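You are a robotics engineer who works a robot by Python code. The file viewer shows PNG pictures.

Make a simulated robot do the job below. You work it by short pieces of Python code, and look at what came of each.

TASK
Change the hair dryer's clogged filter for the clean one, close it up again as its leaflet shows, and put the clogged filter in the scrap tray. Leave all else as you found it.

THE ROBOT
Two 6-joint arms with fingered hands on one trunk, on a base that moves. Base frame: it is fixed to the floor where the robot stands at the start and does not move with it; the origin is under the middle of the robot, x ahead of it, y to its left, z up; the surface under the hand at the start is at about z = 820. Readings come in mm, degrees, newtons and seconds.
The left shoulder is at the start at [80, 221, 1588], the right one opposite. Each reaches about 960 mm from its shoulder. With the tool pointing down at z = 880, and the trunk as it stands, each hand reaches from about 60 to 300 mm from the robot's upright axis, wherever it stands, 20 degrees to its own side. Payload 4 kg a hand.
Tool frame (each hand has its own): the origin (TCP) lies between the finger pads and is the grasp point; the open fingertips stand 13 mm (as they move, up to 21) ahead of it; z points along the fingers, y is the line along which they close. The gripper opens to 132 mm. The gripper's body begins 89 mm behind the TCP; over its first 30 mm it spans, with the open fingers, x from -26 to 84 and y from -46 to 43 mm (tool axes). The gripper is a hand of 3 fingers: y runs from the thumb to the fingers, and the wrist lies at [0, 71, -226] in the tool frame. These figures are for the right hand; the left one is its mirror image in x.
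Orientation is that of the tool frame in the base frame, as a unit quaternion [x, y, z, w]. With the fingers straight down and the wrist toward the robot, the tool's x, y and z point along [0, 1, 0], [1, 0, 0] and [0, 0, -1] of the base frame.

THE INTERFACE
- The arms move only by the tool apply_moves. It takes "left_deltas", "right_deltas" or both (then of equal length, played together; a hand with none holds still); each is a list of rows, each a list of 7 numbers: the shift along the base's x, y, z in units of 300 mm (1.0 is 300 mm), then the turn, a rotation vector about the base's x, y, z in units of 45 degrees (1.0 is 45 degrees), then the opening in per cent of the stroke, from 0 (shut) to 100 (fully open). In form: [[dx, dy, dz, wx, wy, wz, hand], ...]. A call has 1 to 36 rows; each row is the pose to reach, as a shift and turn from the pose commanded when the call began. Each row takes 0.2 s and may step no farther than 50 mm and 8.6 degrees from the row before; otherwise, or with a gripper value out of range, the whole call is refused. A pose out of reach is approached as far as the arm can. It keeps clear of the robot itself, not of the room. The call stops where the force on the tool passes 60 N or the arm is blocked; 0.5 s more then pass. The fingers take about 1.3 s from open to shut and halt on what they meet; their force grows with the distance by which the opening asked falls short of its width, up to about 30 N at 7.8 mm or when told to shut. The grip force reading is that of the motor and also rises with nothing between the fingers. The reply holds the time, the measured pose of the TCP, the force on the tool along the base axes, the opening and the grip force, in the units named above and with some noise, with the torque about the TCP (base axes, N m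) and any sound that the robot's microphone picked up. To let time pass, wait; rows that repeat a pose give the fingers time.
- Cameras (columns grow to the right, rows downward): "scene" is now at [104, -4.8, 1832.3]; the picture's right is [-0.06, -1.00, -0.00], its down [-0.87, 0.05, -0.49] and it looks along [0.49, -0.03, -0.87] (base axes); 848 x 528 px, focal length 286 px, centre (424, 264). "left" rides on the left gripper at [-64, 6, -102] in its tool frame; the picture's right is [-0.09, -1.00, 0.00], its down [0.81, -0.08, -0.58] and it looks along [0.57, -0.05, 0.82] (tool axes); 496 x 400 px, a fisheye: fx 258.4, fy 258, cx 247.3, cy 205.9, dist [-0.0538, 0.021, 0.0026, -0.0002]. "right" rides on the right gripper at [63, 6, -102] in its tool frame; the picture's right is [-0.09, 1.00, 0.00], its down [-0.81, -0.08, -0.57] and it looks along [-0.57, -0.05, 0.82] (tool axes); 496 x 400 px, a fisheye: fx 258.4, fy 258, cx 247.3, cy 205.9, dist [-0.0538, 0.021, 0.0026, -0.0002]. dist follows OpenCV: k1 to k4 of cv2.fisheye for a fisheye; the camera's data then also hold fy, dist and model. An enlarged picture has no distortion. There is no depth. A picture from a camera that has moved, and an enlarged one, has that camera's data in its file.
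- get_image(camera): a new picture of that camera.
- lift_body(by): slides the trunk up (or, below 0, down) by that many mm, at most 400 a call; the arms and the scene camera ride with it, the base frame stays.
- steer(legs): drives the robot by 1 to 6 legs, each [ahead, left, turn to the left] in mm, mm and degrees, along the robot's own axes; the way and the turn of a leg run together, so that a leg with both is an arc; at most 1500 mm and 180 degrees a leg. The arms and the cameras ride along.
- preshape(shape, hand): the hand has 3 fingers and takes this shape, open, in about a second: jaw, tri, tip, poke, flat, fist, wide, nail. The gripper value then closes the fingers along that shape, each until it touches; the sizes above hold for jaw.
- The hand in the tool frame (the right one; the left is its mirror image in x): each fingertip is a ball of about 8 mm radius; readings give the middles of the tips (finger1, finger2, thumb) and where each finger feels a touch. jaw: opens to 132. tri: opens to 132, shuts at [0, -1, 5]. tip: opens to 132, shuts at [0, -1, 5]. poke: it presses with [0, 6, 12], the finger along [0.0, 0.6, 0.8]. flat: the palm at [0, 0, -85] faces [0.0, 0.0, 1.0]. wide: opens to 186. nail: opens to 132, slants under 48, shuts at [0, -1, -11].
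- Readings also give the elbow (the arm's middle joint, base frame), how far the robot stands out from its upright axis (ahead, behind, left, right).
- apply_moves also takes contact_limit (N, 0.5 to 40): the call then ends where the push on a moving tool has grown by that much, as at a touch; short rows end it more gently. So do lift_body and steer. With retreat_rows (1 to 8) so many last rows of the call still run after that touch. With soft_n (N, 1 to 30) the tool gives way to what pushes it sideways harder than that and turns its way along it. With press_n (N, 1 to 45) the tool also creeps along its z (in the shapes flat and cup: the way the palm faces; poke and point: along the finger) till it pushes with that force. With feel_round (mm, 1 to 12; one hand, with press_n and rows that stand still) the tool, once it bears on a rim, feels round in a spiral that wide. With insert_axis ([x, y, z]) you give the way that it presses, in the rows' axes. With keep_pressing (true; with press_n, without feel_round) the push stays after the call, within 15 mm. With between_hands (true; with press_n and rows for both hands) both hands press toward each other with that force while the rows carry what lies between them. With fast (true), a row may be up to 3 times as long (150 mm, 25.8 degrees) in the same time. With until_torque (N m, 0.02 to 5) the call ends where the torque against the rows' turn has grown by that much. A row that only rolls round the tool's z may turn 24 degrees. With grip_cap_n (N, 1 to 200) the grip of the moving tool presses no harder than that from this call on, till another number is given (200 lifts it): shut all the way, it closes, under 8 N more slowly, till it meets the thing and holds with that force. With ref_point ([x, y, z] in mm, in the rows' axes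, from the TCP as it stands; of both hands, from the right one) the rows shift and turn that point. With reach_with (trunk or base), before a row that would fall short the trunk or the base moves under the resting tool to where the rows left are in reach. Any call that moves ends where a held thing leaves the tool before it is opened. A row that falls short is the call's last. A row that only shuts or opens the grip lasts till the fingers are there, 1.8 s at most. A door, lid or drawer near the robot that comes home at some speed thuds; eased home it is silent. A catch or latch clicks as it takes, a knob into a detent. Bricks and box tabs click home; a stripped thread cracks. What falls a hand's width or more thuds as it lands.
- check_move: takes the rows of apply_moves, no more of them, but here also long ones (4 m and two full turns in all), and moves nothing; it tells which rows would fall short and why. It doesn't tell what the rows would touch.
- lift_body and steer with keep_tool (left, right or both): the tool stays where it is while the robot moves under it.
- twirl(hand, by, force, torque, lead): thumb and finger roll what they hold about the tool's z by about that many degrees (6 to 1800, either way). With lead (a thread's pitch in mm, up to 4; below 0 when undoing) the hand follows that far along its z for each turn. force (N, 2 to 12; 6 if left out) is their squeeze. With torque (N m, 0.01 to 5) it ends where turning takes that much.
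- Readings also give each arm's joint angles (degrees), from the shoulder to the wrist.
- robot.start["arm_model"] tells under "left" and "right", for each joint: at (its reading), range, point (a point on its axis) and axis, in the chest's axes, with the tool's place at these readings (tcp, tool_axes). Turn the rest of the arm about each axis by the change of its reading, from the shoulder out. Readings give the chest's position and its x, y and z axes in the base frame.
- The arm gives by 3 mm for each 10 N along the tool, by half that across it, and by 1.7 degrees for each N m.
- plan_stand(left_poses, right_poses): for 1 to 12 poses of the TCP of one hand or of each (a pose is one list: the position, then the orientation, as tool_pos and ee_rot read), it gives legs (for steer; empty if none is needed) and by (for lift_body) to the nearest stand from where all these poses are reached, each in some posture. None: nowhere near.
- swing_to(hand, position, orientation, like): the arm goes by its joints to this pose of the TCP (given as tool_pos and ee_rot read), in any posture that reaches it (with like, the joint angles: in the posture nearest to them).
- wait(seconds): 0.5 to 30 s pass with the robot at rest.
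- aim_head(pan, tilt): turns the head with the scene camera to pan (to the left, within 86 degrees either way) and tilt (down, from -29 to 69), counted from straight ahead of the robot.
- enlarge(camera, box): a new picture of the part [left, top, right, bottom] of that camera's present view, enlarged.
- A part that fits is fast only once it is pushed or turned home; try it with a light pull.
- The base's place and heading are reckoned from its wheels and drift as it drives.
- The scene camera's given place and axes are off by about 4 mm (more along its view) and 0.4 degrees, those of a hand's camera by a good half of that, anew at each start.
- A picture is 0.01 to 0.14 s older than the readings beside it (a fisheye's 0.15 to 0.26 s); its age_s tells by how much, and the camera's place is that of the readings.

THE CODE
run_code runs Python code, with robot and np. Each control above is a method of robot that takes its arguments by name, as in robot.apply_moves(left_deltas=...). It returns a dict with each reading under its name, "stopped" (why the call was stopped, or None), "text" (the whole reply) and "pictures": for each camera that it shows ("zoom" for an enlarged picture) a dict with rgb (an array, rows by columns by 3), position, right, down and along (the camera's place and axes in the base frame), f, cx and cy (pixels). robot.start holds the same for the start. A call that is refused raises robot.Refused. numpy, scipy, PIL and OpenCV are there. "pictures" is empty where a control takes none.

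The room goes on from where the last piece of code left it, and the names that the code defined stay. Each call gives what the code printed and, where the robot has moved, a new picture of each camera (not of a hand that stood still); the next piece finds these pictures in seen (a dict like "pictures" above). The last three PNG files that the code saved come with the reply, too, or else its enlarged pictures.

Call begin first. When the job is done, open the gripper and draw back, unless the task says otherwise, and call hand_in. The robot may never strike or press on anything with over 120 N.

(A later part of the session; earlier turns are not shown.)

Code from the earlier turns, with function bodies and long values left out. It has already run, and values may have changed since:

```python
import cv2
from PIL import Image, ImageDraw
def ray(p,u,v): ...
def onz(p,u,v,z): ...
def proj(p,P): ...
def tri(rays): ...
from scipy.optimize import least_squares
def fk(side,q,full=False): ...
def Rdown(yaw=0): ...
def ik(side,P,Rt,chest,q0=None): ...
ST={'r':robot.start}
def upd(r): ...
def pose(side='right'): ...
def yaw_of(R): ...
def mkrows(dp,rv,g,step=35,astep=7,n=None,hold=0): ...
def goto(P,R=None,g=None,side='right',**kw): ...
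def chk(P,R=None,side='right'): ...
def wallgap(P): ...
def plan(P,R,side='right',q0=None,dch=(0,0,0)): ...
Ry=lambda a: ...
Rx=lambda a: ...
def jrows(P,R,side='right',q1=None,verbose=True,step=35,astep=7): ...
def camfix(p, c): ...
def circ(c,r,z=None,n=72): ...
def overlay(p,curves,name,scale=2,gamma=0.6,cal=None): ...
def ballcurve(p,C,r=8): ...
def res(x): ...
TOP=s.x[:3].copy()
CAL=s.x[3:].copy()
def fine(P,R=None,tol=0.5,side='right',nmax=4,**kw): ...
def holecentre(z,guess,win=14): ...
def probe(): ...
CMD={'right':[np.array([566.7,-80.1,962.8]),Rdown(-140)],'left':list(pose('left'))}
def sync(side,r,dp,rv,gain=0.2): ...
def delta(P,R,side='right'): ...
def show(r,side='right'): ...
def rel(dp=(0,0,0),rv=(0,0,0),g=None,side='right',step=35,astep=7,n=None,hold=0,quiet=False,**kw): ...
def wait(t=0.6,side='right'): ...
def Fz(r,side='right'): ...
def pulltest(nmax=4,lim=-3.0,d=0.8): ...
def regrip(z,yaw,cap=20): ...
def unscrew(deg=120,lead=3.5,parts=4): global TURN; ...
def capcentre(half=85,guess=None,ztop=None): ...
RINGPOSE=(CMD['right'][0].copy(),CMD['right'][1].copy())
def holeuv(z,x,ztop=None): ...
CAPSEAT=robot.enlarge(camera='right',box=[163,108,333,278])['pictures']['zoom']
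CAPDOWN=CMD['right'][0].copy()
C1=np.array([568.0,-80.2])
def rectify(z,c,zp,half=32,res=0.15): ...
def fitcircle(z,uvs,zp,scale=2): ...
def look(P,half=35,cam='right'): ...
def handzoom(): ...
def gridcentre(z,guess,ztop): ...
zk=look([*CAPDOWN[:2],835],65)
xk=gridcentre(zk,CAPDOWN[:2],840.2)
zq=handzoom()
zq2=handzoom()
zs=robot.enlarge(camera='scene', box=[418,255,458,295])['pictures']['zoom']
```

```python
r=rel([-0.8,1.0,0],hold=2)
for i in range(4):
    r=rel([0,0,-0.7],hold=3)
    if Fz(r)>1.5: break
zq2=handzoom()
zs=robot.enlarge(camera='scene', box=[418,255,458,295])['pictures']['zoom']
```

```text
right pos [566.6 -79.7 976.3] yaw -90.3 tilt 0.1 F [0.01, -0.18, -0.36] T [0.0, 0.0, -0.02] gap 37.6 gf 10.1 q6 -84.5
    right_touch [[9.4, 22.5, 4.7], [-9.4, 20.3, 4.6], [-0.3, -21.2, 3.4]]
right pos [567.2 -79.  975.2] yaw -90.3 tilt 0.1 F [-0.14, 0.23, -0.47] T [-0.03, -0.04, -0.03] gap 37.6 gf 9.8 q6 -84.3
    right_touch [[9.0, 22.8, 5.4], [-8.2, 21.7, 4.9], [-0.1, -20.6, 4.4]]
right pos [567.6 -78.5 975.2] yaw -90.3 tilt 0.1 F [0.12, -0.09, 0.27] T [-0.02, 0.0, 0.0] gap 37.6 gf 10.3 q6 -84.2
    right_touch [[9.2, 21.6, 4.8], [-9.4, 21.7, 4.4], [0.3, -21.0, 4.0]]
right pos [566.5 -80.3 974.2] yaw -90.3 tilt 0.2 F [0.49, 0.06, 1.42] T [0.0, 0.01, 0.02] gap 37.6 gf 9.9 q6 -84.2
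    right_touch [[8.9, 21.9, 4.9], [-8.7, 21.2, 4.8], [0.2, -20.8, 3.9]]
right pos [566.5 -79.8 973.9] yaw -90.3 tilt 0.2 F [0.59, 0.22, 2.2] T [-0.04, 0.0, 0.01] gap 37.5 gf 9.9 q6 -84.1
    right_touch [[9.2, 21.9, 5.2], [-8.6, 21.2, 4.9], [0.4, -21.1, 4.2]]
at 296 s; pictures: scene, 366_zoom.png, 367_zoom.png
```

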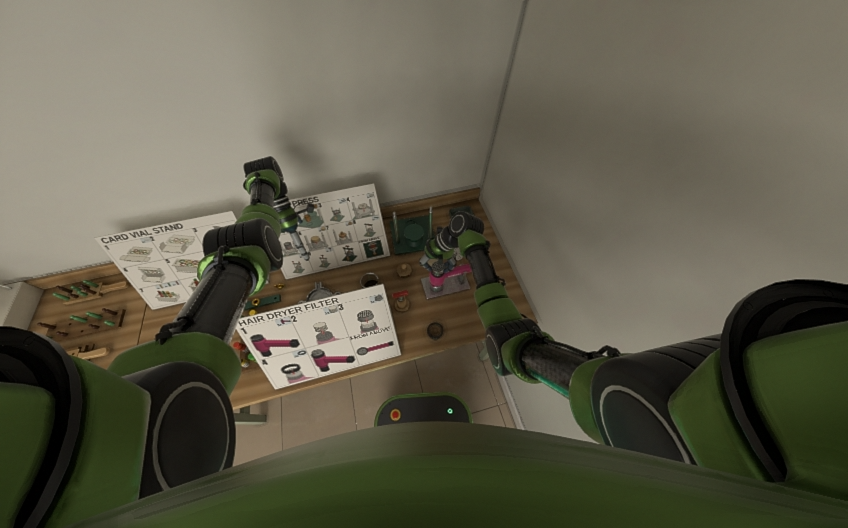

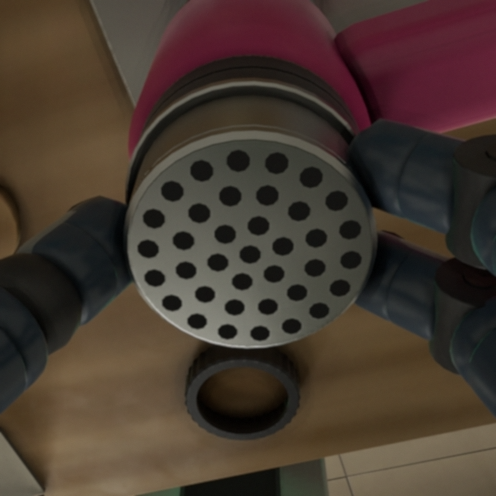

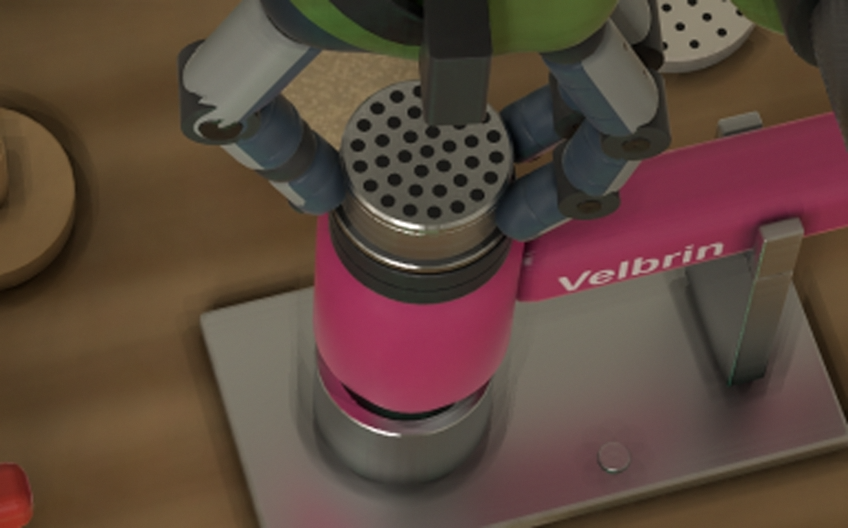

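```python
rel([0,0,0.6],hold=1)
rel(g=46,hold=2)
rel([0,0,35],step=8,hold=1)
zk=look(TOP-[0,0,10],65); xk=gridcentre(zk,C1,978.6)
goto([440,-70,1008],Rdown(-90),g=57,step=30)
SC=robot.enlarge(camera='scene', box=[418,255,458,295])['pictures']['zoom']
goto([RINGPOSE[0][0],RINGPOSE[0][1],940],Rdown(-90),step=25)
goto([RINGPOSE[0][0],RINGPOSE[0][1],870],Rdown(-90),step=25,hold=1)
goto([RINGPOSE[0][0],RINGPOSE[0][1],848],Rdown(-90),step=8,hold=1)
zq=handzoom()
overlay(zq,[circ([*RINGPOSE[0][:2],835],29.5),circ([*RINGPOSE[0][:2],835],23.7),circ([*RINGPOSE[0][:2],820.5],29.5)],'o1.png',gamma=.5)
Image.fromarray(SC['rgb']).save('o2.png')
print(RINGPOSE[0])
```

```text
right pos [566.6 -80.1 974. ] yaw -90.3 tilt 0.0 F [0.1, -0.5, 2.4] T [0.01, 0.03, -0.03] gap 37.5 gf 9.3 q6 -84.2
    right_touch [[8.7, 22.0, 5.6], [-9.0, 21.1, 4.8], [0.6, -20.7, 4.1]]
right pos [566.  -79.3 972.2] yaw -90.3 tilt 0.1 F [0.01, -0.15, 0.62] T [-0.01, 0.02, 0.03] gap 60.2 gf 0.0 q6 -84.1
right pos [ 566.   -79.5 1009.3] yaw -90.3 tilt 0.1 F [0.5, -0.1, 0.0] T [-0.02, -0.02, -0.01] gap 60.2 gf 0.1 q6 -88.8
   grid centre [569.2 -81.2  18.2] n 37 18 hand [ 566.3  -79.7 1009.5]
right pos [ 441.3  -69.6 1009.2] yaw -89.8 tilt 0.3 F [-1.3, 0.7, 0.3] T [-0.01, -0.01, -0.03] gap 74.9 gf 0.1 q6 -89.8
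right pos [389.8 -59.6 939.8] yaw -89.8 tilt 0.2 F [0.7, 0.1, -0.3] T [0.01, 0.01, 0.0] gap 74.9 gf 0.0 q6 -78.6
right pos [390.4 -59.7 869.9] yaw -89.8 tilt 0.2 F [0.8, -0.4, -0.5] T [-0.01, 0.0, 0.0] gap 74.9 gf 0.0 q6 -69.5
right pos [390.6 -57.2 845.5] yaw -89.8 tilt 0.2 F [0.1, 0.2, 0.6] T [0.0, 0.0, 0.01] gap 74.9 gf 0.2 q6 -66.3
[390.1 -59.7 834.5]
at 305 s; pictures: scene, right, o1.png, o2.png
```

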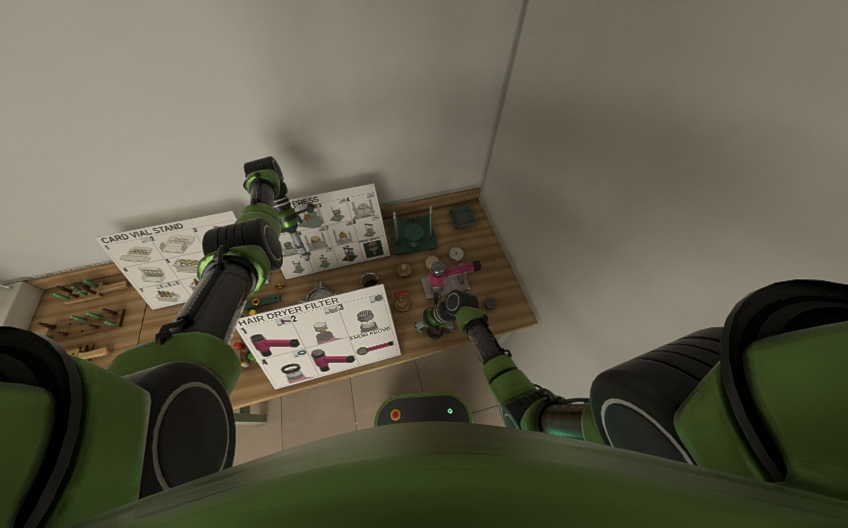

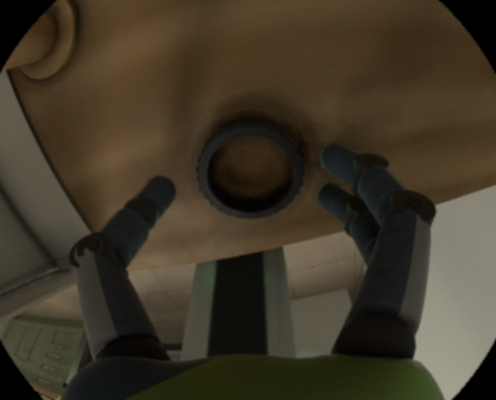

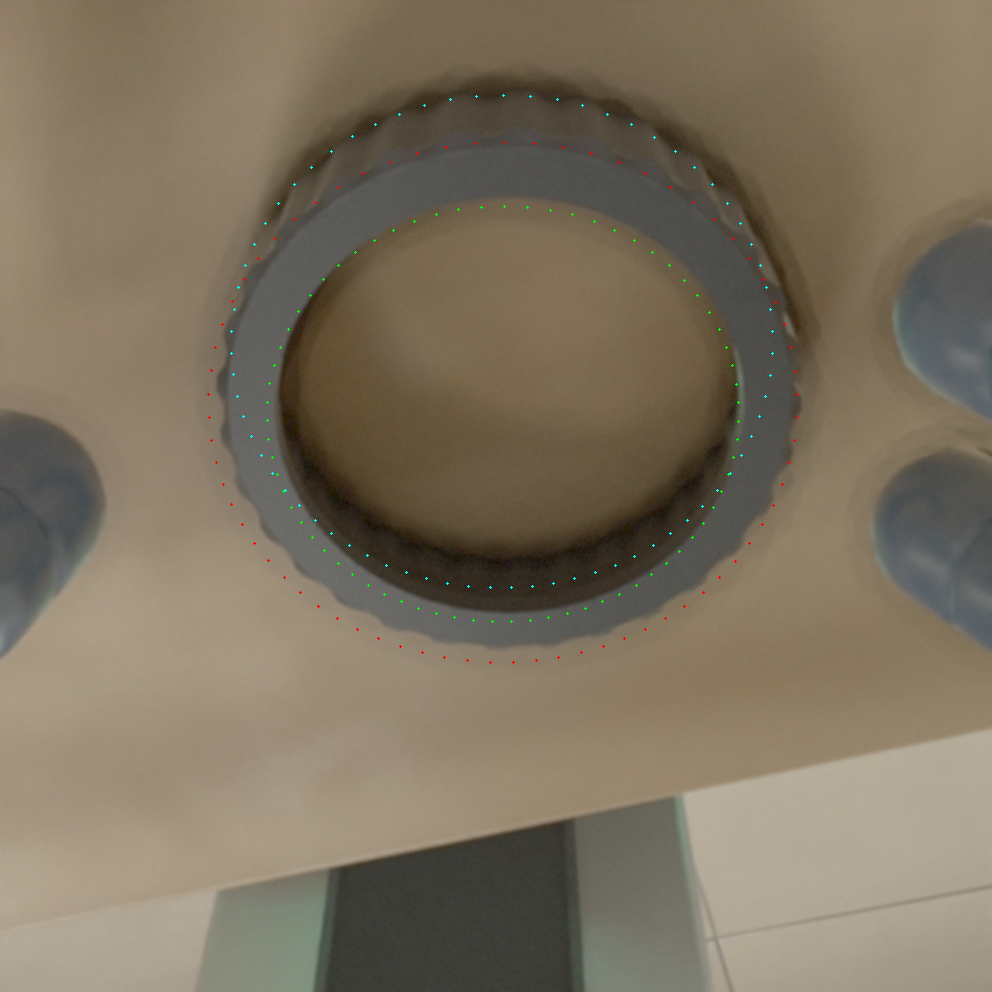

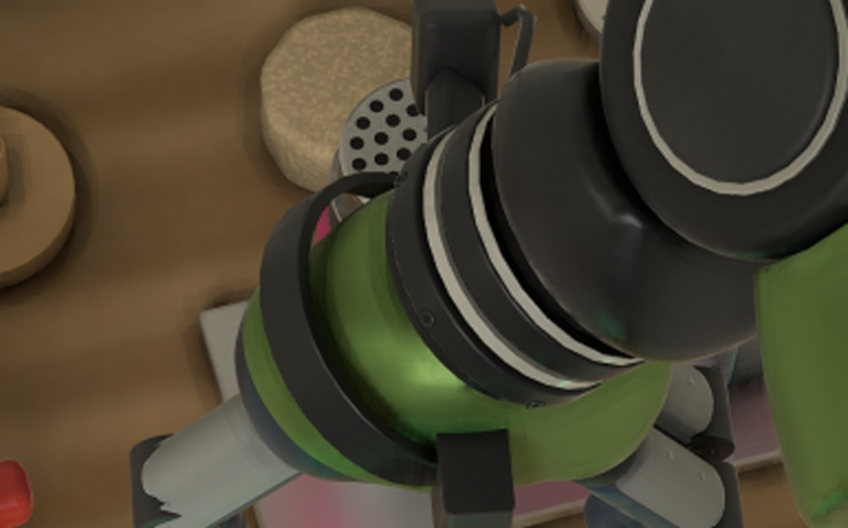

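```python
r=goto([390.6,-60.2,835.8],Rdown(-90),n=8,contact_limit=3)
r=rel(g=0,hold=4,grip_cap_n=15)
rel([0,0,20],step=5)
zq0=handzoom()
goto([400,-62,940],Rdown(-90),step=30)
goto([440,-70,1012],Rdown(-90),step=30)
goto([567.8,-80.2,1012],Rdown(-90),step=25,hold=1)
goto([567.8,-80.2,999],Rdown(-90),step=5,hold=1)
zq=handzoom()
zs=robot.enlarge(camera='scene', box=[418,250,458,290])['pictures']['zoom']
```

```text
right pos [390.5 -61.2 837. ] yaw -89.8 tilt 0.3 F [-0.2, 0.4, 0.0] T [-0.01, -0.02, 0.0] gap 74.9 gf 0.0 q6 -65.1
right pos [390.3 -61.3 836.8] yaw -89.8 tilt 0.3 F [0.04, -0.07, -0.03] T [0.01, 0.0, 0.01] gap 50.7 gf 14.6 q6 -65.0
    right_touch [[8.3, 27.9, 5.1], [-9.1, 29.0, 4.7], [-0.3, -26.8, 4.6]]
right pos [391.7 -61.3 855.8] yaw -89.8 tilt 0.3 F [-1.0, 0.3, -0.4] T [0.03, 0.01, -0.02] gap 50.7 gf 14.7 q6 -67.8
    right_touch [[8.6, 28.0, 5.0], [-9.5, 29.2, 5.4], [-0.4, -26.6, 4.4]]
right pos [399.6 -61.8 939.8] yaw -89.8 tilt 0.3 F [-0.1, 0.1, -0.3] T [-0.02, 0.0, -0.02] gap 50.7 gf 15.3 q6 -79.1
    right_touch [[8.7, 28.7, 4.7], [-9.2, 28.5, 4.9], [0.2, -27.2, 4.3]]
right pos [ 441.   -68.7 1012.9] yaw -89.9 tilt 0.4 F [-0.3, 0.7, 0.1] T [-0.01, 0.01, -0.03] gap 50.7 gf 15.0 q6 -90.7
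    right_touch [[9.2, 27.8, 4.7], [-8.7, 29.4, 5.1], [0.4, -27.2, 4.1]]
right pos [ 567.7  -79.9 1012.7] yaw -90.2 tilt 0.1 F [-0.7, 0.9, 0.3] T [0.01, -0.01, 0.0] gap 50.7 gf 15.3 q6 -89.5
    right_touch [[8.7, 28.1, 4.9], [-8.7, 29.6, 5.3], [-0.5, -26.4, 4.6]]
right pos [ 568.7  -79.7 1000.3] yaw -90.2 tilt 0.2 F [0.0, 0.7, 0.1] T [0.0, -0.02, 0.03] gap 50.7 gf 14.3 q6 -87.8
    right_touch [[8.9, 28.4, 4.7], [-9.1, 29.1, 5.4], [-0.1, -27.2, 4.4]]
at 317 s; pictures: scene, right, 387_zoom.png, 393_zoom.png, 394_zoom.png
```

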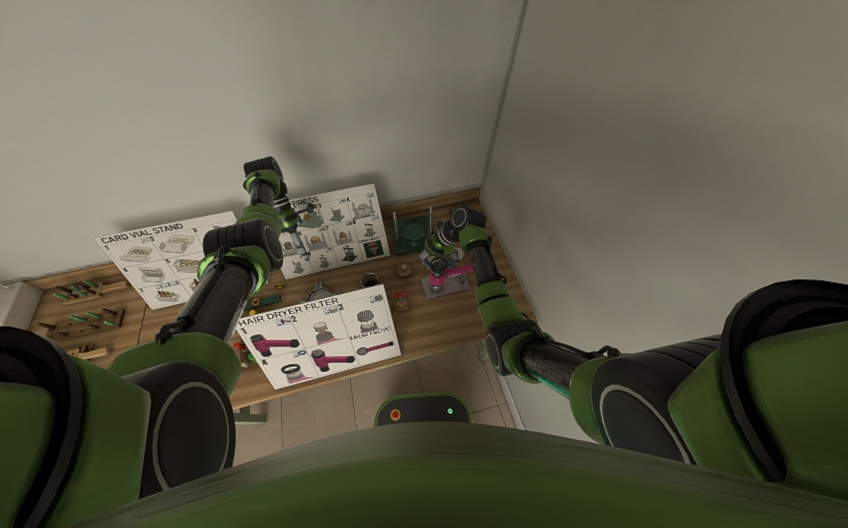

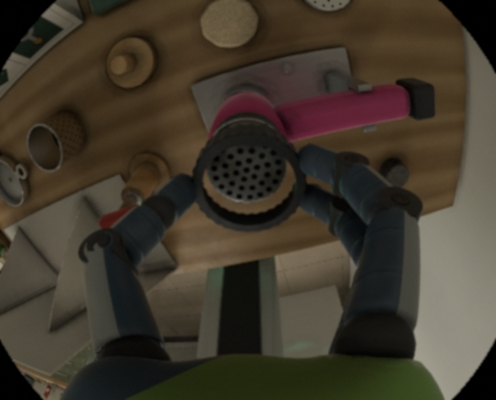

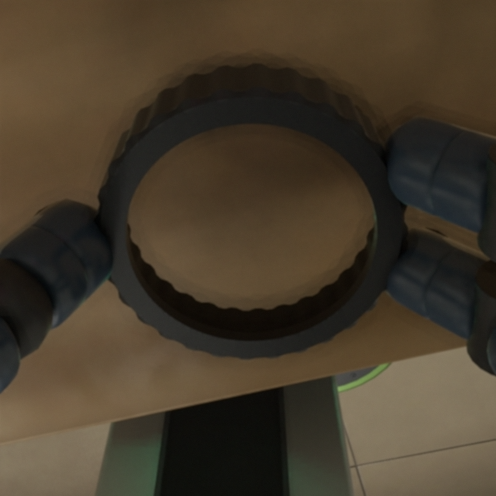

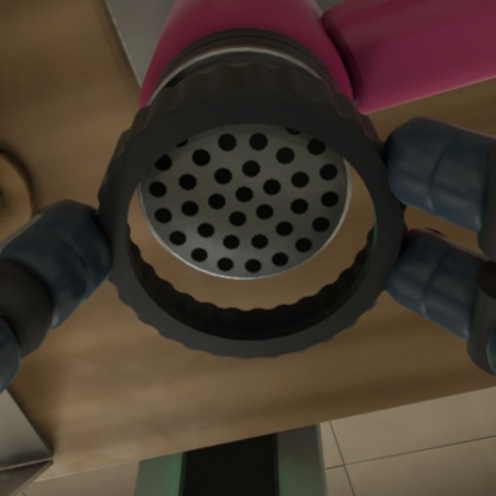

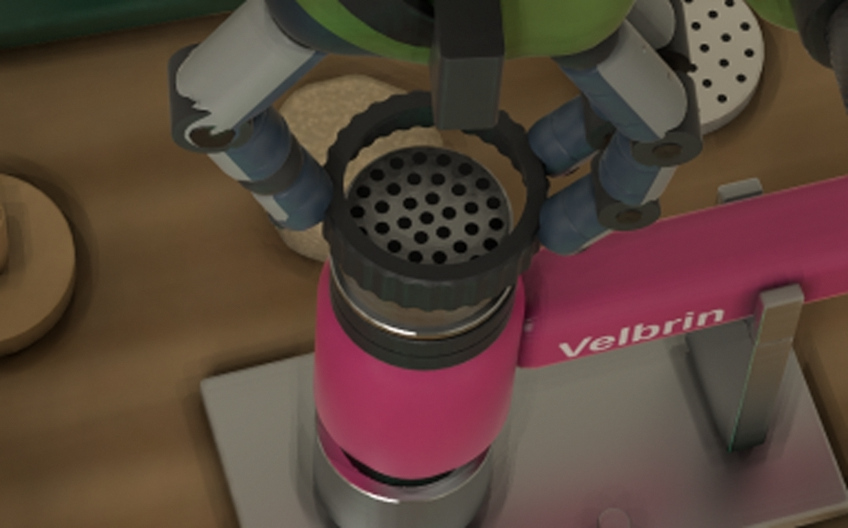

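```python
hz=pose()[0][2]
def ringfit(z,zp):
    return fitcircle(z,[(128,218),(377,228),(252,123),(250,341)],zp,scale=1)
for zp in (hz-3,hz-1.5,hz): xr=ringfit(zq,zp)
cc=onz(camfix(zq,CAL),*holecentre(zq,(244,194),10),978.6); print('cap',cc,'hand',pose()[0],CMD['right'][0])
overlay(zq,[circ([*xr[:2],hz-1.5],23.5),circ([*ringfit(zq,hz-1.5)[:2],hz-1.5],29.3),circ([*ringfit(zq,hz-1.5)[:2],hz-16],29.3),circ(cc,22.5)],'o1.png',gamma=.5)
```

```text
circle [567.1 -81.1  24. ] [-0.2 -0.2  0.2  0.1]
circle [568.  -81.2  23.7] [-0.2 -0.2  0.2  0.1]
circle [569.  -81.2  23.4] [-0.2 -0.2  0.2  0.1]
cap [568.2 -79.7 978.6] hand [ 568.6  -79.7 1000.2] [568.  -80.1 999.3]
circle [568.  -81.2  23.7] [-0.2 -0.2  0.2  0.1]
circle [568.  -81.2  23.7] [-0.2 -0.2  0.2  0.1]
at 317 s; pictures: o1.png
```

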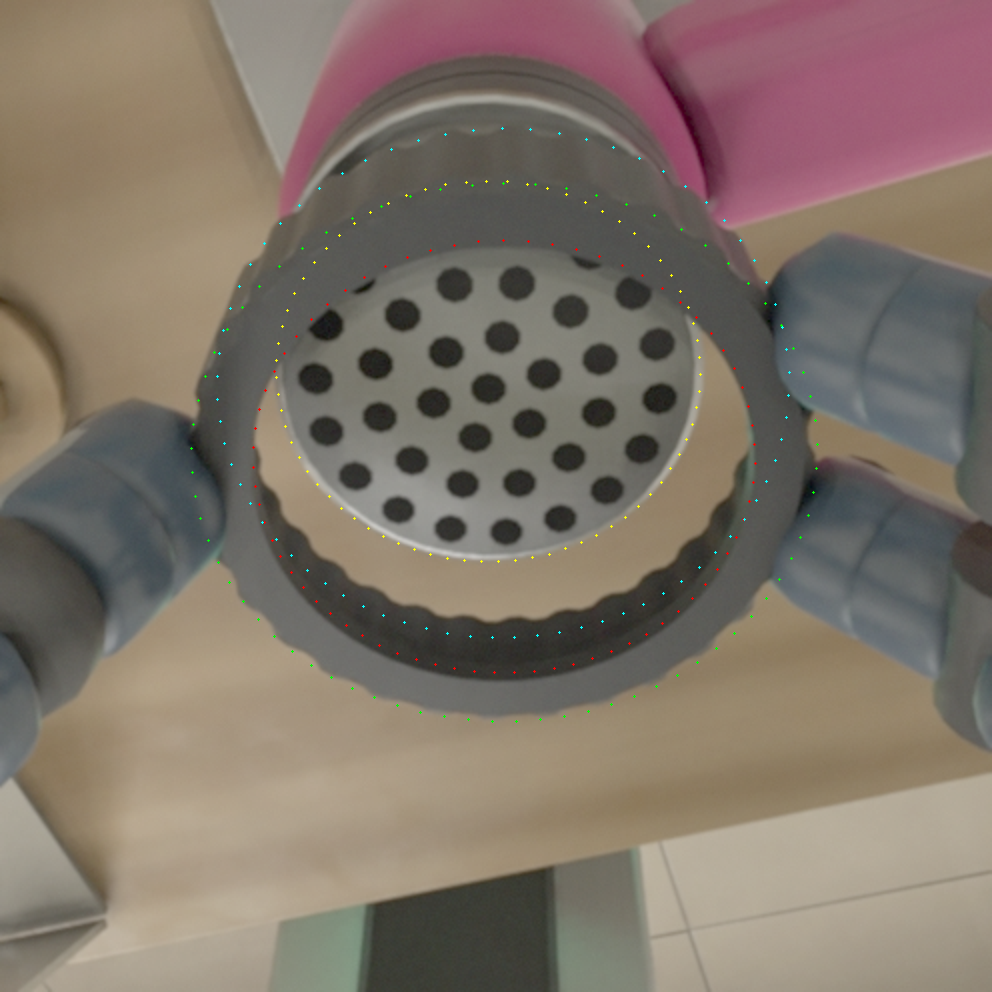

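```python
rel([0.2,1.3,-3],hold=1)
r=rel([0,0,-17],n=12,contact_limit=2.5)
zq=handzoom(); show(ST['r'])
if not r['stopped']:
    r=rel([0,0,-13],n=16,contact_limit=2.5)
    wait(0.5)
    zq=handzoom()
zs=robot.enlarge(camera='scene', box=[418,255,458,295])['pictures']['zoom']
```

```text
right pos [567.8 -79.  996.7] yaw -90.2 tilt 0.1 F [-0.6, -0.1, -0.2] T [0.03, 0.0, -0.02] gap 50.7 gf 14.8 q6 -87.2
    right_touch [[9.4, 28.6, 5.1], [-8.5, 28.8, 4.5], [-0.4, -27.6, 4.1]]
right pos [567.7 -78.5 978.8] yaw -90.2 tilt 0.1 F [0.7, 0.6, -0.4] T [-0.01, 0.0, -0.02] gap 50.8 gf 15.2 q6 -84.9
    right_touch [[9.3, 27.6, 4.7], [-8.6, 29.3, 5.4], [0.1, -28.9, 3.7]]
right pos [567.7 -78.3 978.7] yaw -90.2 tilt 0.1 F [0.17, -0.15, 0.07] T [-0.05, 0.0, 0.0] gap 50.8 gf 15.4 q6 -84.9
    right_touch [[9.1, 27.9, 5.0], [-9.3, 29.7, 5.3], [-0.9, -27.2, 3.1]]
right pos [567.6 -80.  970.9] yaw -90.2 tilt 0.1 F [-0.3, -0.1, 0.3] T [-0.06, -0.04, -0.01] gap 50.8 gf 15.6 q6 -84.0
    ["stopped in row 12 (right hand): the force on the tool changed by as much as was asked; the commanded pose now lies on the row's line, as far along as the tool got"]
    right_touch [[8.8, 28.2, 4.8], [-9.0, 29.3, 4.6], [-0.3, -27.5, 3.4]]
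right pos [567.5 -80.1 970.9] yaw -90.2 tilt 0.1 F [-0.12, -0.06, 0.29] T [0.01, 0.0, 0.02] gap 50.8 gf 15.2 q6 -84.0
    right_touch [[9.7, 28.1, 5.0], [-10.2, 28.8, 5.3], [-0.3, -28.1, 3.4]]
at 325 s; pictures: scene, right, 399_zoom.png, 403_zoom.png, 404_zoom.png
```

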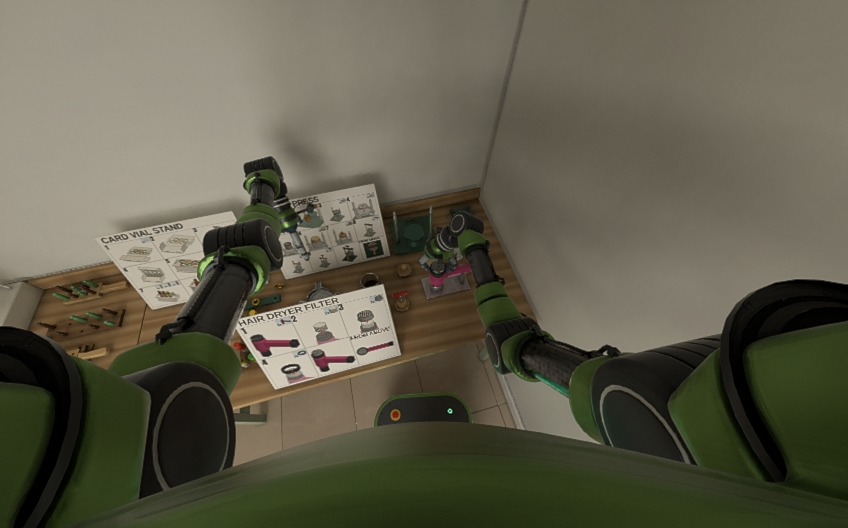

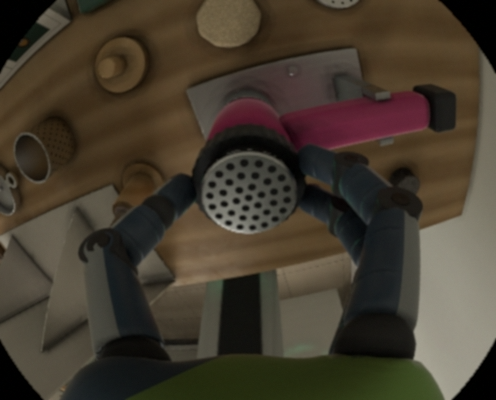

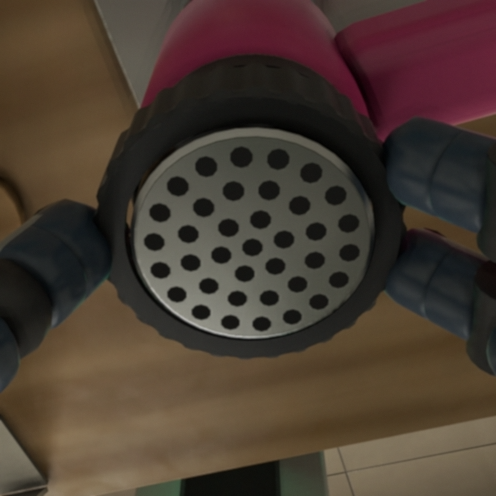

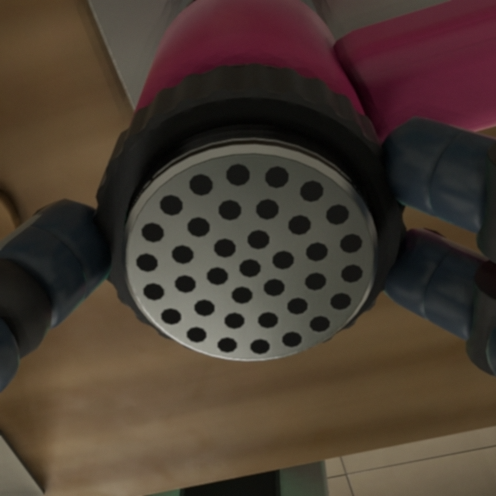

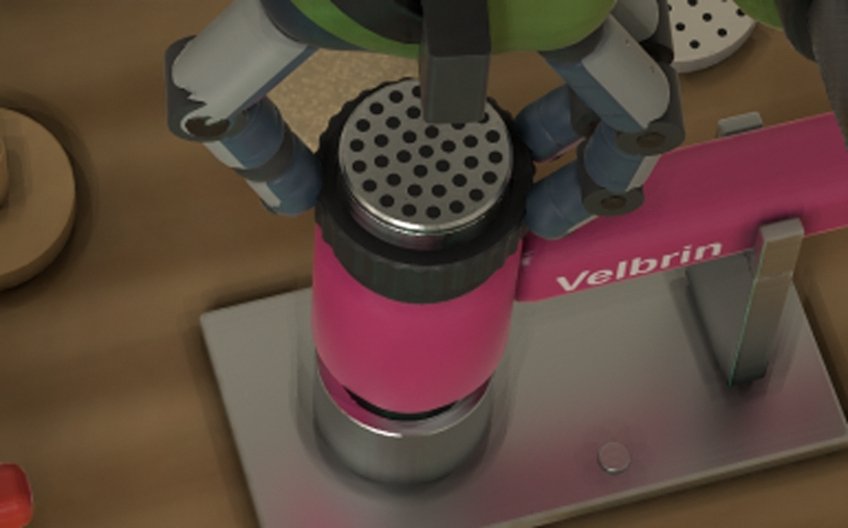

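```python
OFF=np.array([-0.4,0.9,0])
CR=np.array([567.5,-80.0])
def ringpose(yaw,z,off=None):
    R=Rdown(yaw); o=R@(OFF if off is None else off); return np.array([CR[0]-o[0],CR[1]-o[1],z]),R
def turnto(yaw,z,tq=0.3,off=None,astep=5):
    r=goto(*ringpose(yaw,z,off),astep=astep,hold=3,until_torque=tq,quiet=True)
    print('   pos',pose()[0],'cmdz %.1f'%CMD['right'][0][2],'yaw %.1f'%yaw_of(pose()[1]),'F',r.get('right_mean force',r['right_wrist_force']),'T',r['right_torque'],[l for l in r['text'].split('\n') if not l.startswith(('left_','right_','time_s','trunk','robot x','stands','chest','head','right joints allow','left joints allow'))])
    return r
r=goto(*ringpose(-90,969.7),hold=3)
zc=CMD['right'][0][2]
for yaw in (-60,-30):
    r=turnto(yaw,zc)
TIN=0
if not r['stopped']:
    for yaw in (-60,-90,-118,-146):
        r=turnto(yaw,zc-0.1)
        if r['stopped']: break
        zc=zc-np.clip((2.5-Fz(r))*0.25,-0.4,0.6)
zq=handzoom()
```

```text
right pos [567.9 -79.7 970.7] yaw -89.9 tilt 0.4 F [-0.94, -1.43, 3.15] T [-0.11, 0.01, -0.06] gap 50.8 gf 14.9 q6 -84.1
    right_touch [[8.4, 27.8, 4.9], [-9.2, 28.4, 5.2], [-0.2, -27.6, 4.7]]
   pos [567.6 -79.5 969.6] cmdz 969.6 yaw -84.4 F [-2.1, -1.0, 0.5] T [0.01, 0.0, -0.22] ['stopped in row 4 (right hand): the torque grew by the amount asked; the commanded pose is now the measured one']
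   pos [568.1 -79.6 969.7] cmdz 969.7 yaw -80.5 F [1.8, -0.2, -0.2] T [0.04, 0.0, -0.07] ['stopped in row 3 (right hand): the torque grew by the amount asked; the commanded pose is now the measured one']
at 328 s; pictures: scene, right, 410_zoom.png
```

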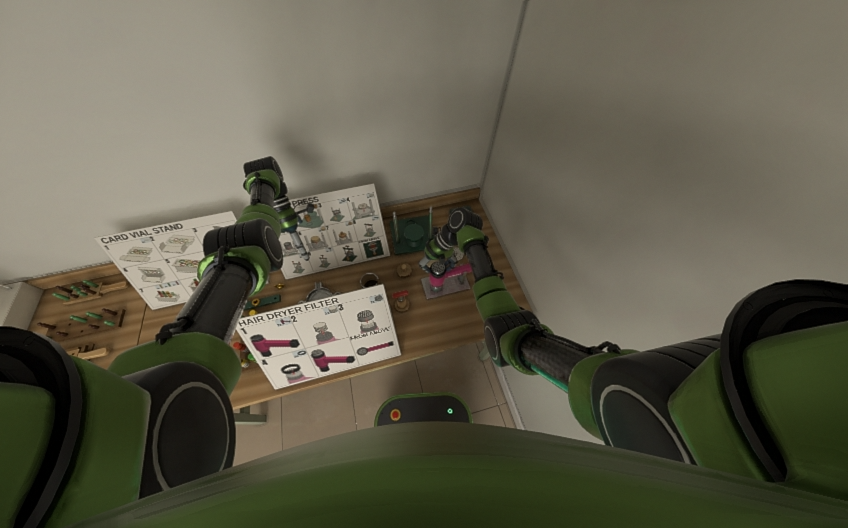

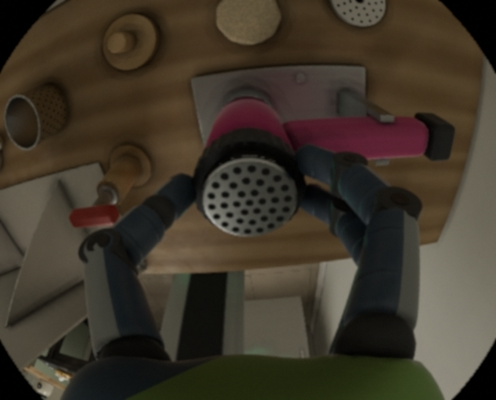

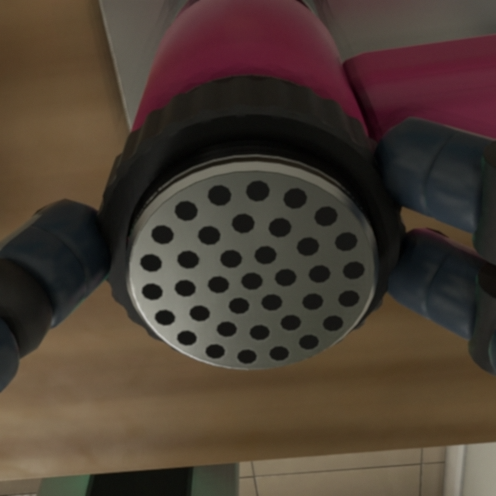

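```python
wait(0.8)
zs=robot.enlarge(camera='scene', box=[422,256,454,286])['pictures']['zoom']
Image.fromarray((255*(zs['rgb']/255.)**.6).astype(np.uint8)).save('o2.png')
p0=pose()[0]
cc=onz(camfix(zq,CAL),*holecentre(zq,(252,281),10),978.6); print(cc)
overlay(zq,[circ([*cc[:2],968],29.3),circ([*cc[:2],953.5],29.3),circ(cc,22.5),circ([*cc[:2],968],23.7)],'o1.png',gamma=.42)
```

```text
right pos [567.7 -79.6 969.8] yaw -80.2 tilt 0.5 F [1.33, -0.31, -0.14] T [0.03, 0.01, -0.08] gap 50.6 gf 15.3 q6 -89.9
    right_touch [[10.3, 27.0, 5.2], [-11.0, 29.4, 4.0], [-0.4, -26.9, 3.4]]
[563.8 -80.2 978.6]
at 329 s; pictures: scene, o2.png, o1.png
```

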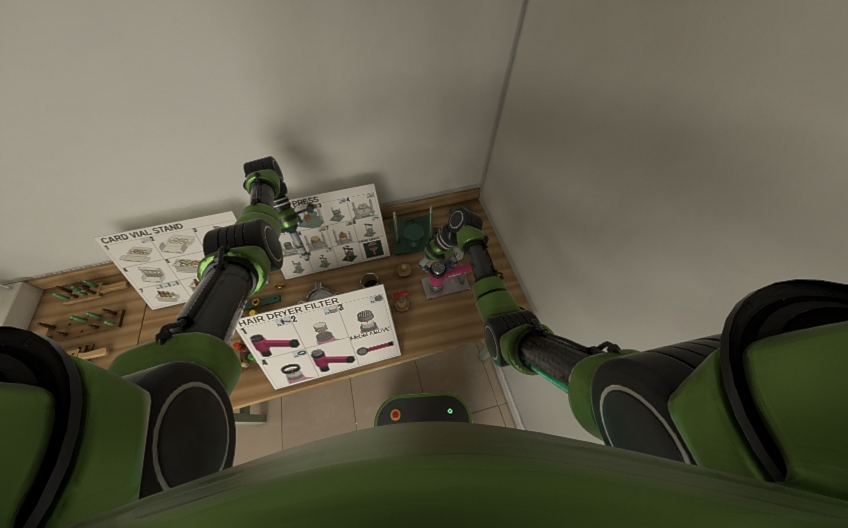

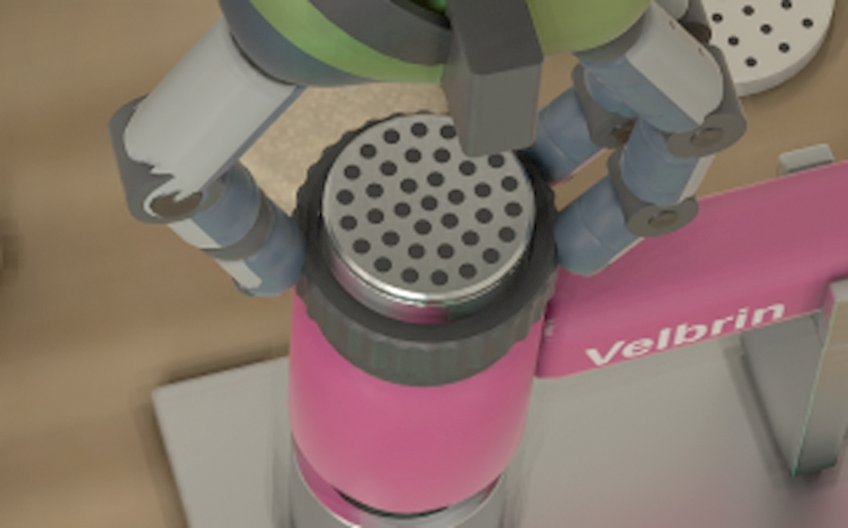

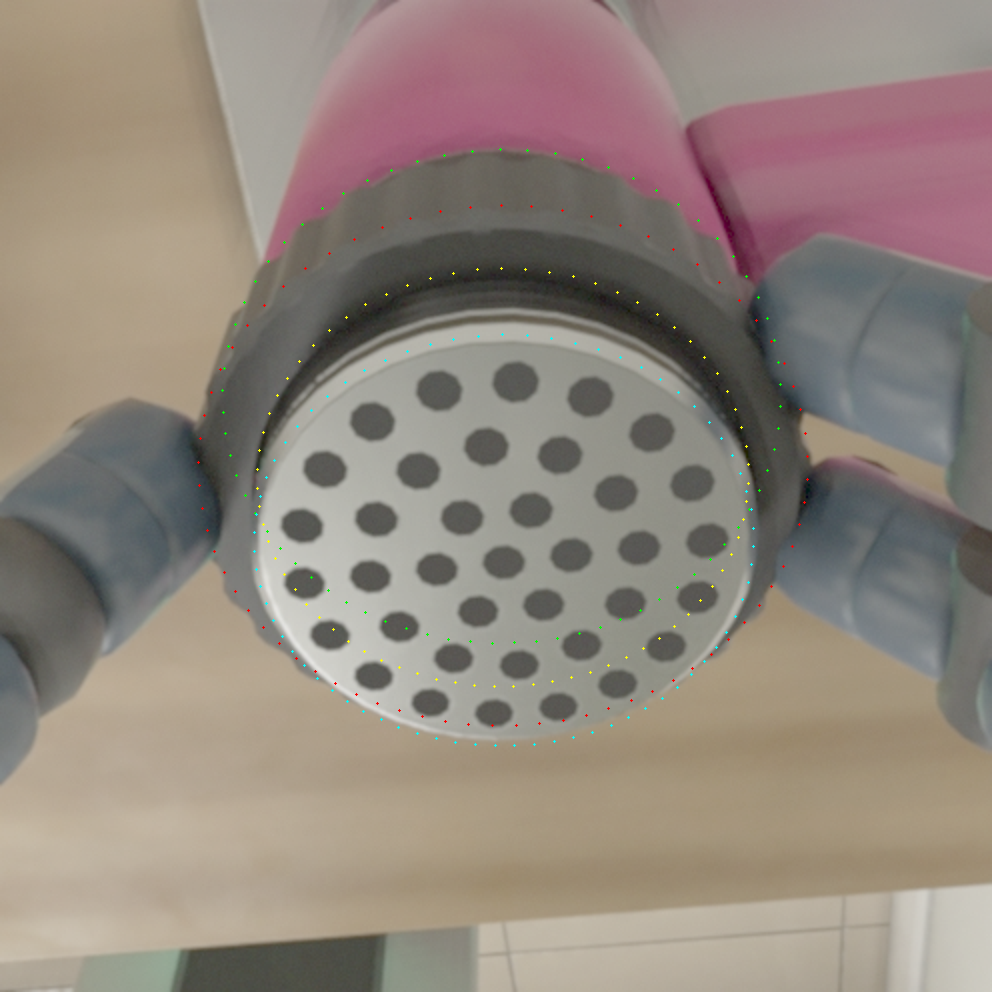

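```python
zc=969.6
for yaw in (-86,-92,-98,-106):
    r=turnto(yaw,zc,tq=0.2,astep=2)
    if r['stopped']: break
zq=handzoom(); show(ST['r'])
xk=gridcentre(zq,C1,978.6)
zs=robot.enlarge(camera='scene', box=[418,255,458,295])['pictures']['zoom']
```

```text
pos [567.8 -79.2 969.5] cmdz 969.6 yaw -85.6 F [1.07, -1.1, 0.62] T [0.0, -0.01, 0.04] []
   pos [567.9 -79.9 969.7] cmdz 969.6 yaw -91.7 F [0.95, -0.3, -0.49] T [0.01, -0.01, 0.03] []
   pos [568.1 -79.2 969.6] cmdz 969.6 yaw -98.1 F [0.78, -1.27, -0.7] T [-0.02, 0.02, 0.02] []
   pos [568.5 -78.8 970.3] cmdz 969.7 yaw -105.7 F [1.43, -1.14, 1.38] T [-0.01, 0.0, 0.06] []
right pos [568.4 -78.8 970.2] yaw -105.7 tilt 0.3 F [0.99, -0.8, 1.77] T [0.03, 0.01, 0.04] gap 50.6 gf 15.6 q6 -74.7
    right_touch [[10.3, 26.8, 5.2], [-11.2, 29.0, 4.6], [-0.7, -27.5, 4.3]]
   grid centre [566.8 -79.6  18.2] n 37 18 hand [568.4 -78.8 970.2]
at 336 s; pictures: scene, right, 420_zoom.png, 421_zoom.png
```

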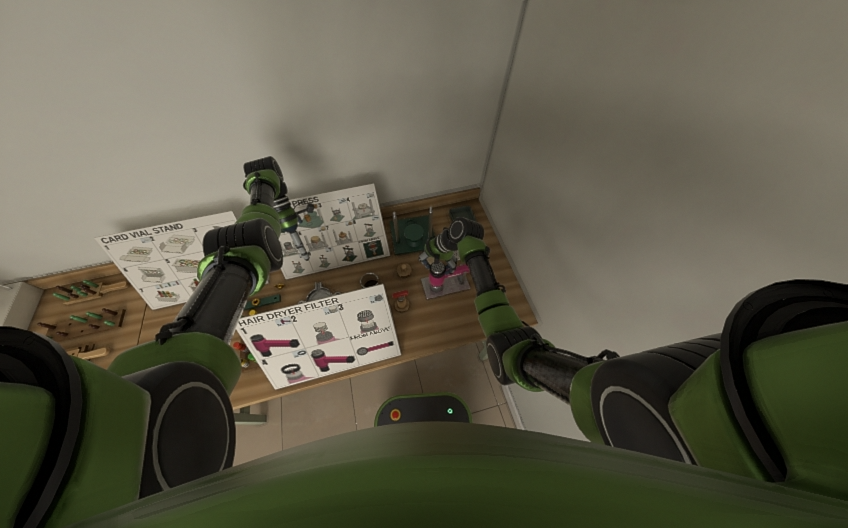

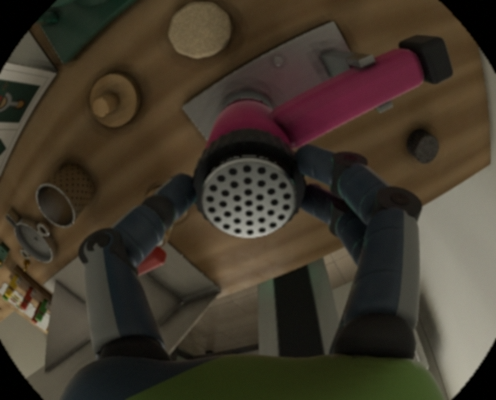

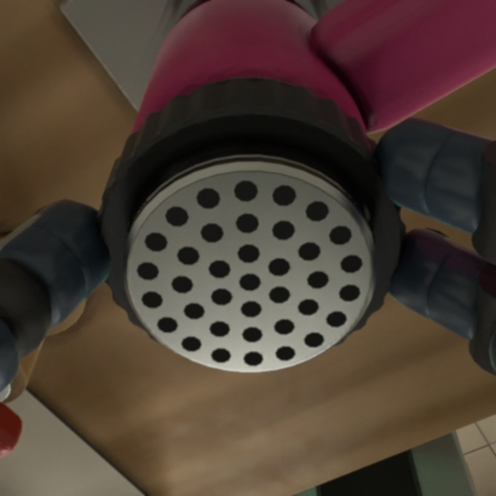

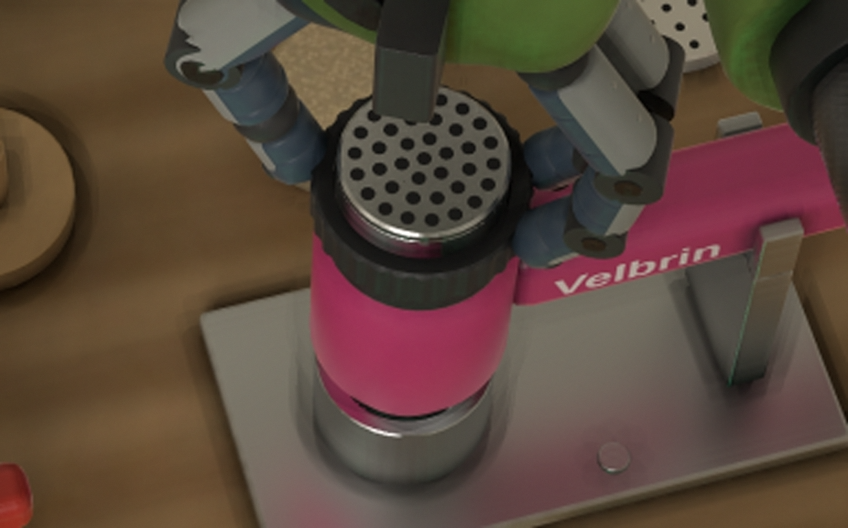

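```python
OFF=np.array([-1.6,0.6,0]); CR=np.array([567.2,-79.6])
for yaw,z_ in ((-120,969.5),(-134,969.3),(-146,969.2)):
    r=turnto(yaw,z_,tq=0.25,astep=4)
    if r['stopped']: break
TIN=56
free,tot=pulltest(5); print(free,tot)
rel([0,0,-tot],hold=2)
zq=handzoom(); xk=gridcentre(zq,C1,978.6)
```

```text
pos [568.6 -80.  971. ] cmdz 969.8 yaw -119.7 F [1.41, -1.32, 0.91] T [0.03, 0.03, 0.03] []
   pos [567.9 -79.8 970.8] cmdz 969.3 yaw -133.8 F [1.2, -1.53, 1.44] T [-0.03, 0.01, 0.04] []
   pos [568.  -79.8 970.9] cmdz 969.5 yaw -145.7 F [0.74, -1.85, -0.17] T [0.01, 0.03, 0.03] []
   pull 0.8 z 971.0 F [1.23, -1.21, -0.51]
   pull 1.6 z 971.2 F [0.9, -1.59, -2.35]
   pull 2.4 z 971.2 F [0.79, -1.92, -2.93]
   pull 3.2 z 971.4 F [0.55, -1.06, -5.4]
False 3.2
right pos [568.6 -79.4 970.1] yaw -145.8 tilt 0.1 F [1.26, -1.99, -1.22] T [-0.01, 0.01, 0.04] gap 50.6 gf 15.0 q6 -55.0
    right_touch [[10.6, 27.5, 5.7], [-11.4, 28.6, 5.3], [-1.2, -27.7, 4.0]]
   grid centre [567.1 -77.7  18.4] n 37 18 hand [568.6 -79.4 970. ]
at 345 s; pictures: scene, right, 432_zoom.png
```

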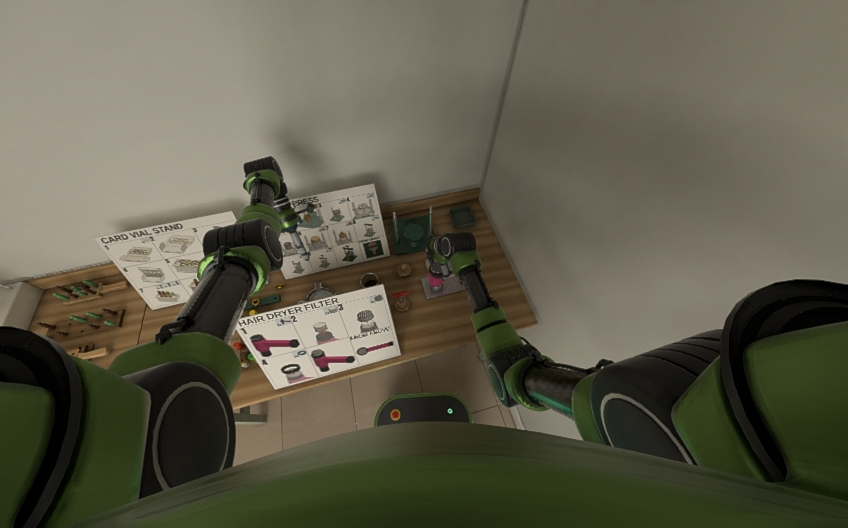

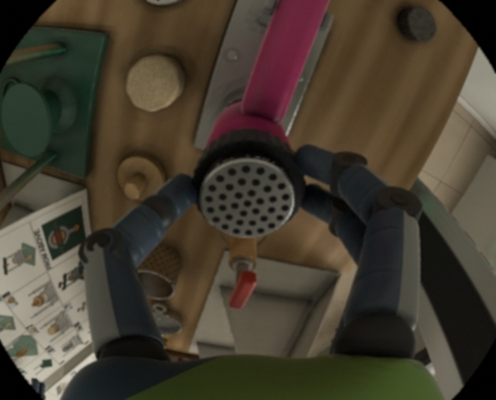

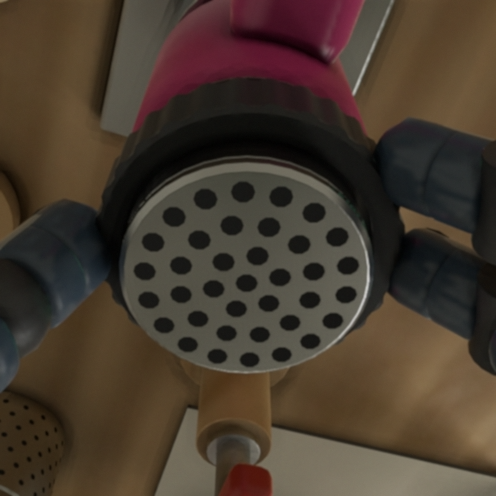

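```python
C0=np.array([567.5,-79.7]); CR=C0.copy()
def stroke(y0=-28,y1=-146,tq=0.25,cap=20):
    global TIN
    zr_=961.8+max(0,760-TIN)/360*3
    r=regrip(zr_,y0,cap)
    ys=np.linspace(y0,y1,5)[1:]
    for yaw in ys:
        zz_=zr_-abs(yaw-y0)/360*3
        r=turnto(yaw,zz_,tq=tq,off=np.zeros(3))
        if r['stopped']: break
    TIN+=y0-yaw_of(pose()[1]); print('TIN',TIN)
    return r
for k in range(3):
    r=stroke()
    if r['stopped']: break
zq=handzoom(); xk=gridcentre(zq,C1,978.6)
zs=robot.enlarge(camera='scene', box=[418,255,458,295])['pictures']['zoom']
```

```text
right pos [569.2 -78.  967.7] yaw -28.0 tilt 0.2 F [-0.24, 0.26, 0.04] T [0.0, -0.05, 0.03] gap 50.1 gf 20.0 q6 -112.0
    right_touch [[9.1, 29.3, 4.6], [-10.0, 28.7, 5.1], [0.3, -28.1, 4.0]]
   pos [567.7 -79.5 969.3] cmdz 967.8 yaw -57.7 F [0.28, 1.04, 0.0] T [-0.03, -0.05, 0.03] []
   pos [567.7 -79.7 969.1] cmdz 967.6 yaw -87.3 F [0.37, 0.13, 0.2] T [-0.06, -0.03, -0.03] []
   pos [567.  -78.8 966.6] cmdz 966.9 yaw -116.7 F [1.14, 0.35, 1.72] T [-0.02, 0.02, 0.02] []
   pos [567.7 -80.2 966.8] cmdz 966.7 yaw -145.9 F [0.96, -0.08, 0.95] T [-0.03, -0.02, 0.04] []
TIN 173.94945984057526
right pos [566.8 -79.5 966.4] yaw -28.2 tilt 0.3 F [-0.27, 0.4, -0.05] T [-0.01, -0.01, -0.04] gap 50.9 gf 20.6 q6 -111.7
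    right_touch [[9.9, 26.9, 4.1], [-11.3, 28.2, 4.6], [-1.9, -27.9, 4.3]]
   pos [567.3 -81.3 966.6] cmdz 966.5 yaw -57.6 F [0.53, 2.04, -0.11] T [0.05, -0.02, 0.01] []
   pos [565.8 -79.4 965.7] cmdz 966.1 yaw -87.3 F [1.35, 0.69, -0.08] T [0.02, -0.02, 0.04] []
   pos [568.2 -78.8 964.4] cmdz 965.6 yaw -116.5 F [0.39, 0.36, 0.03] T [0.06, -0.03, 0.01] []
   pos [566.8 -79.  965.1] cmdz 965.6 yaw -146.1 F [0.53, -1.01, -0.61] T [0.0, -0.02, 0.06] []
TIN 292.00009196197806
right pos [565.9 -79.5 966.1] yaw -28.2 tilt 0.1 F [-0.08, 0.2, 0.03] T [-0.03, -0.04, -0.02] gap 50.5 gf 20.1 q6 -111.6
    right_touch [[9.4, 28.4, 4.7], [-8.8, 26.5, 5.2], [-0.3, -29.9, 2.8]]
   pos [566.9 -80.4 966.3] cmdz 965.6 yaw -57.5 F [0.28, 0.48, -0.01] T [0.0, 0.04, 0.02] []
   pos [567.3 -79.6 965.2] cmdz 965.2 yaw -87.1 F [0.02, 0.92, 0.05] T [-0.01, 0.01, 0.03] []
   pos [568.9 -80.  965.5] cmdz 965.1 yaw -116.1 F [0.31, 0.16, -0.37] T [0.02, 0.0, 0.04] []
   pos [568.2 -80.2 963.7] cmdz 964.5 yaw -146.1 F [0.68, 0.26, -0.16] T [-0.03, 0.03, 0.04] []
TIN 410.0507240833808
   grid centre [570.  -79.3  18.6] n 37 18 hand [568.3 -80.2 963.7]
at 392 s; pictures: scene, right, 456_zoom.png, 457_zoom.png
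```

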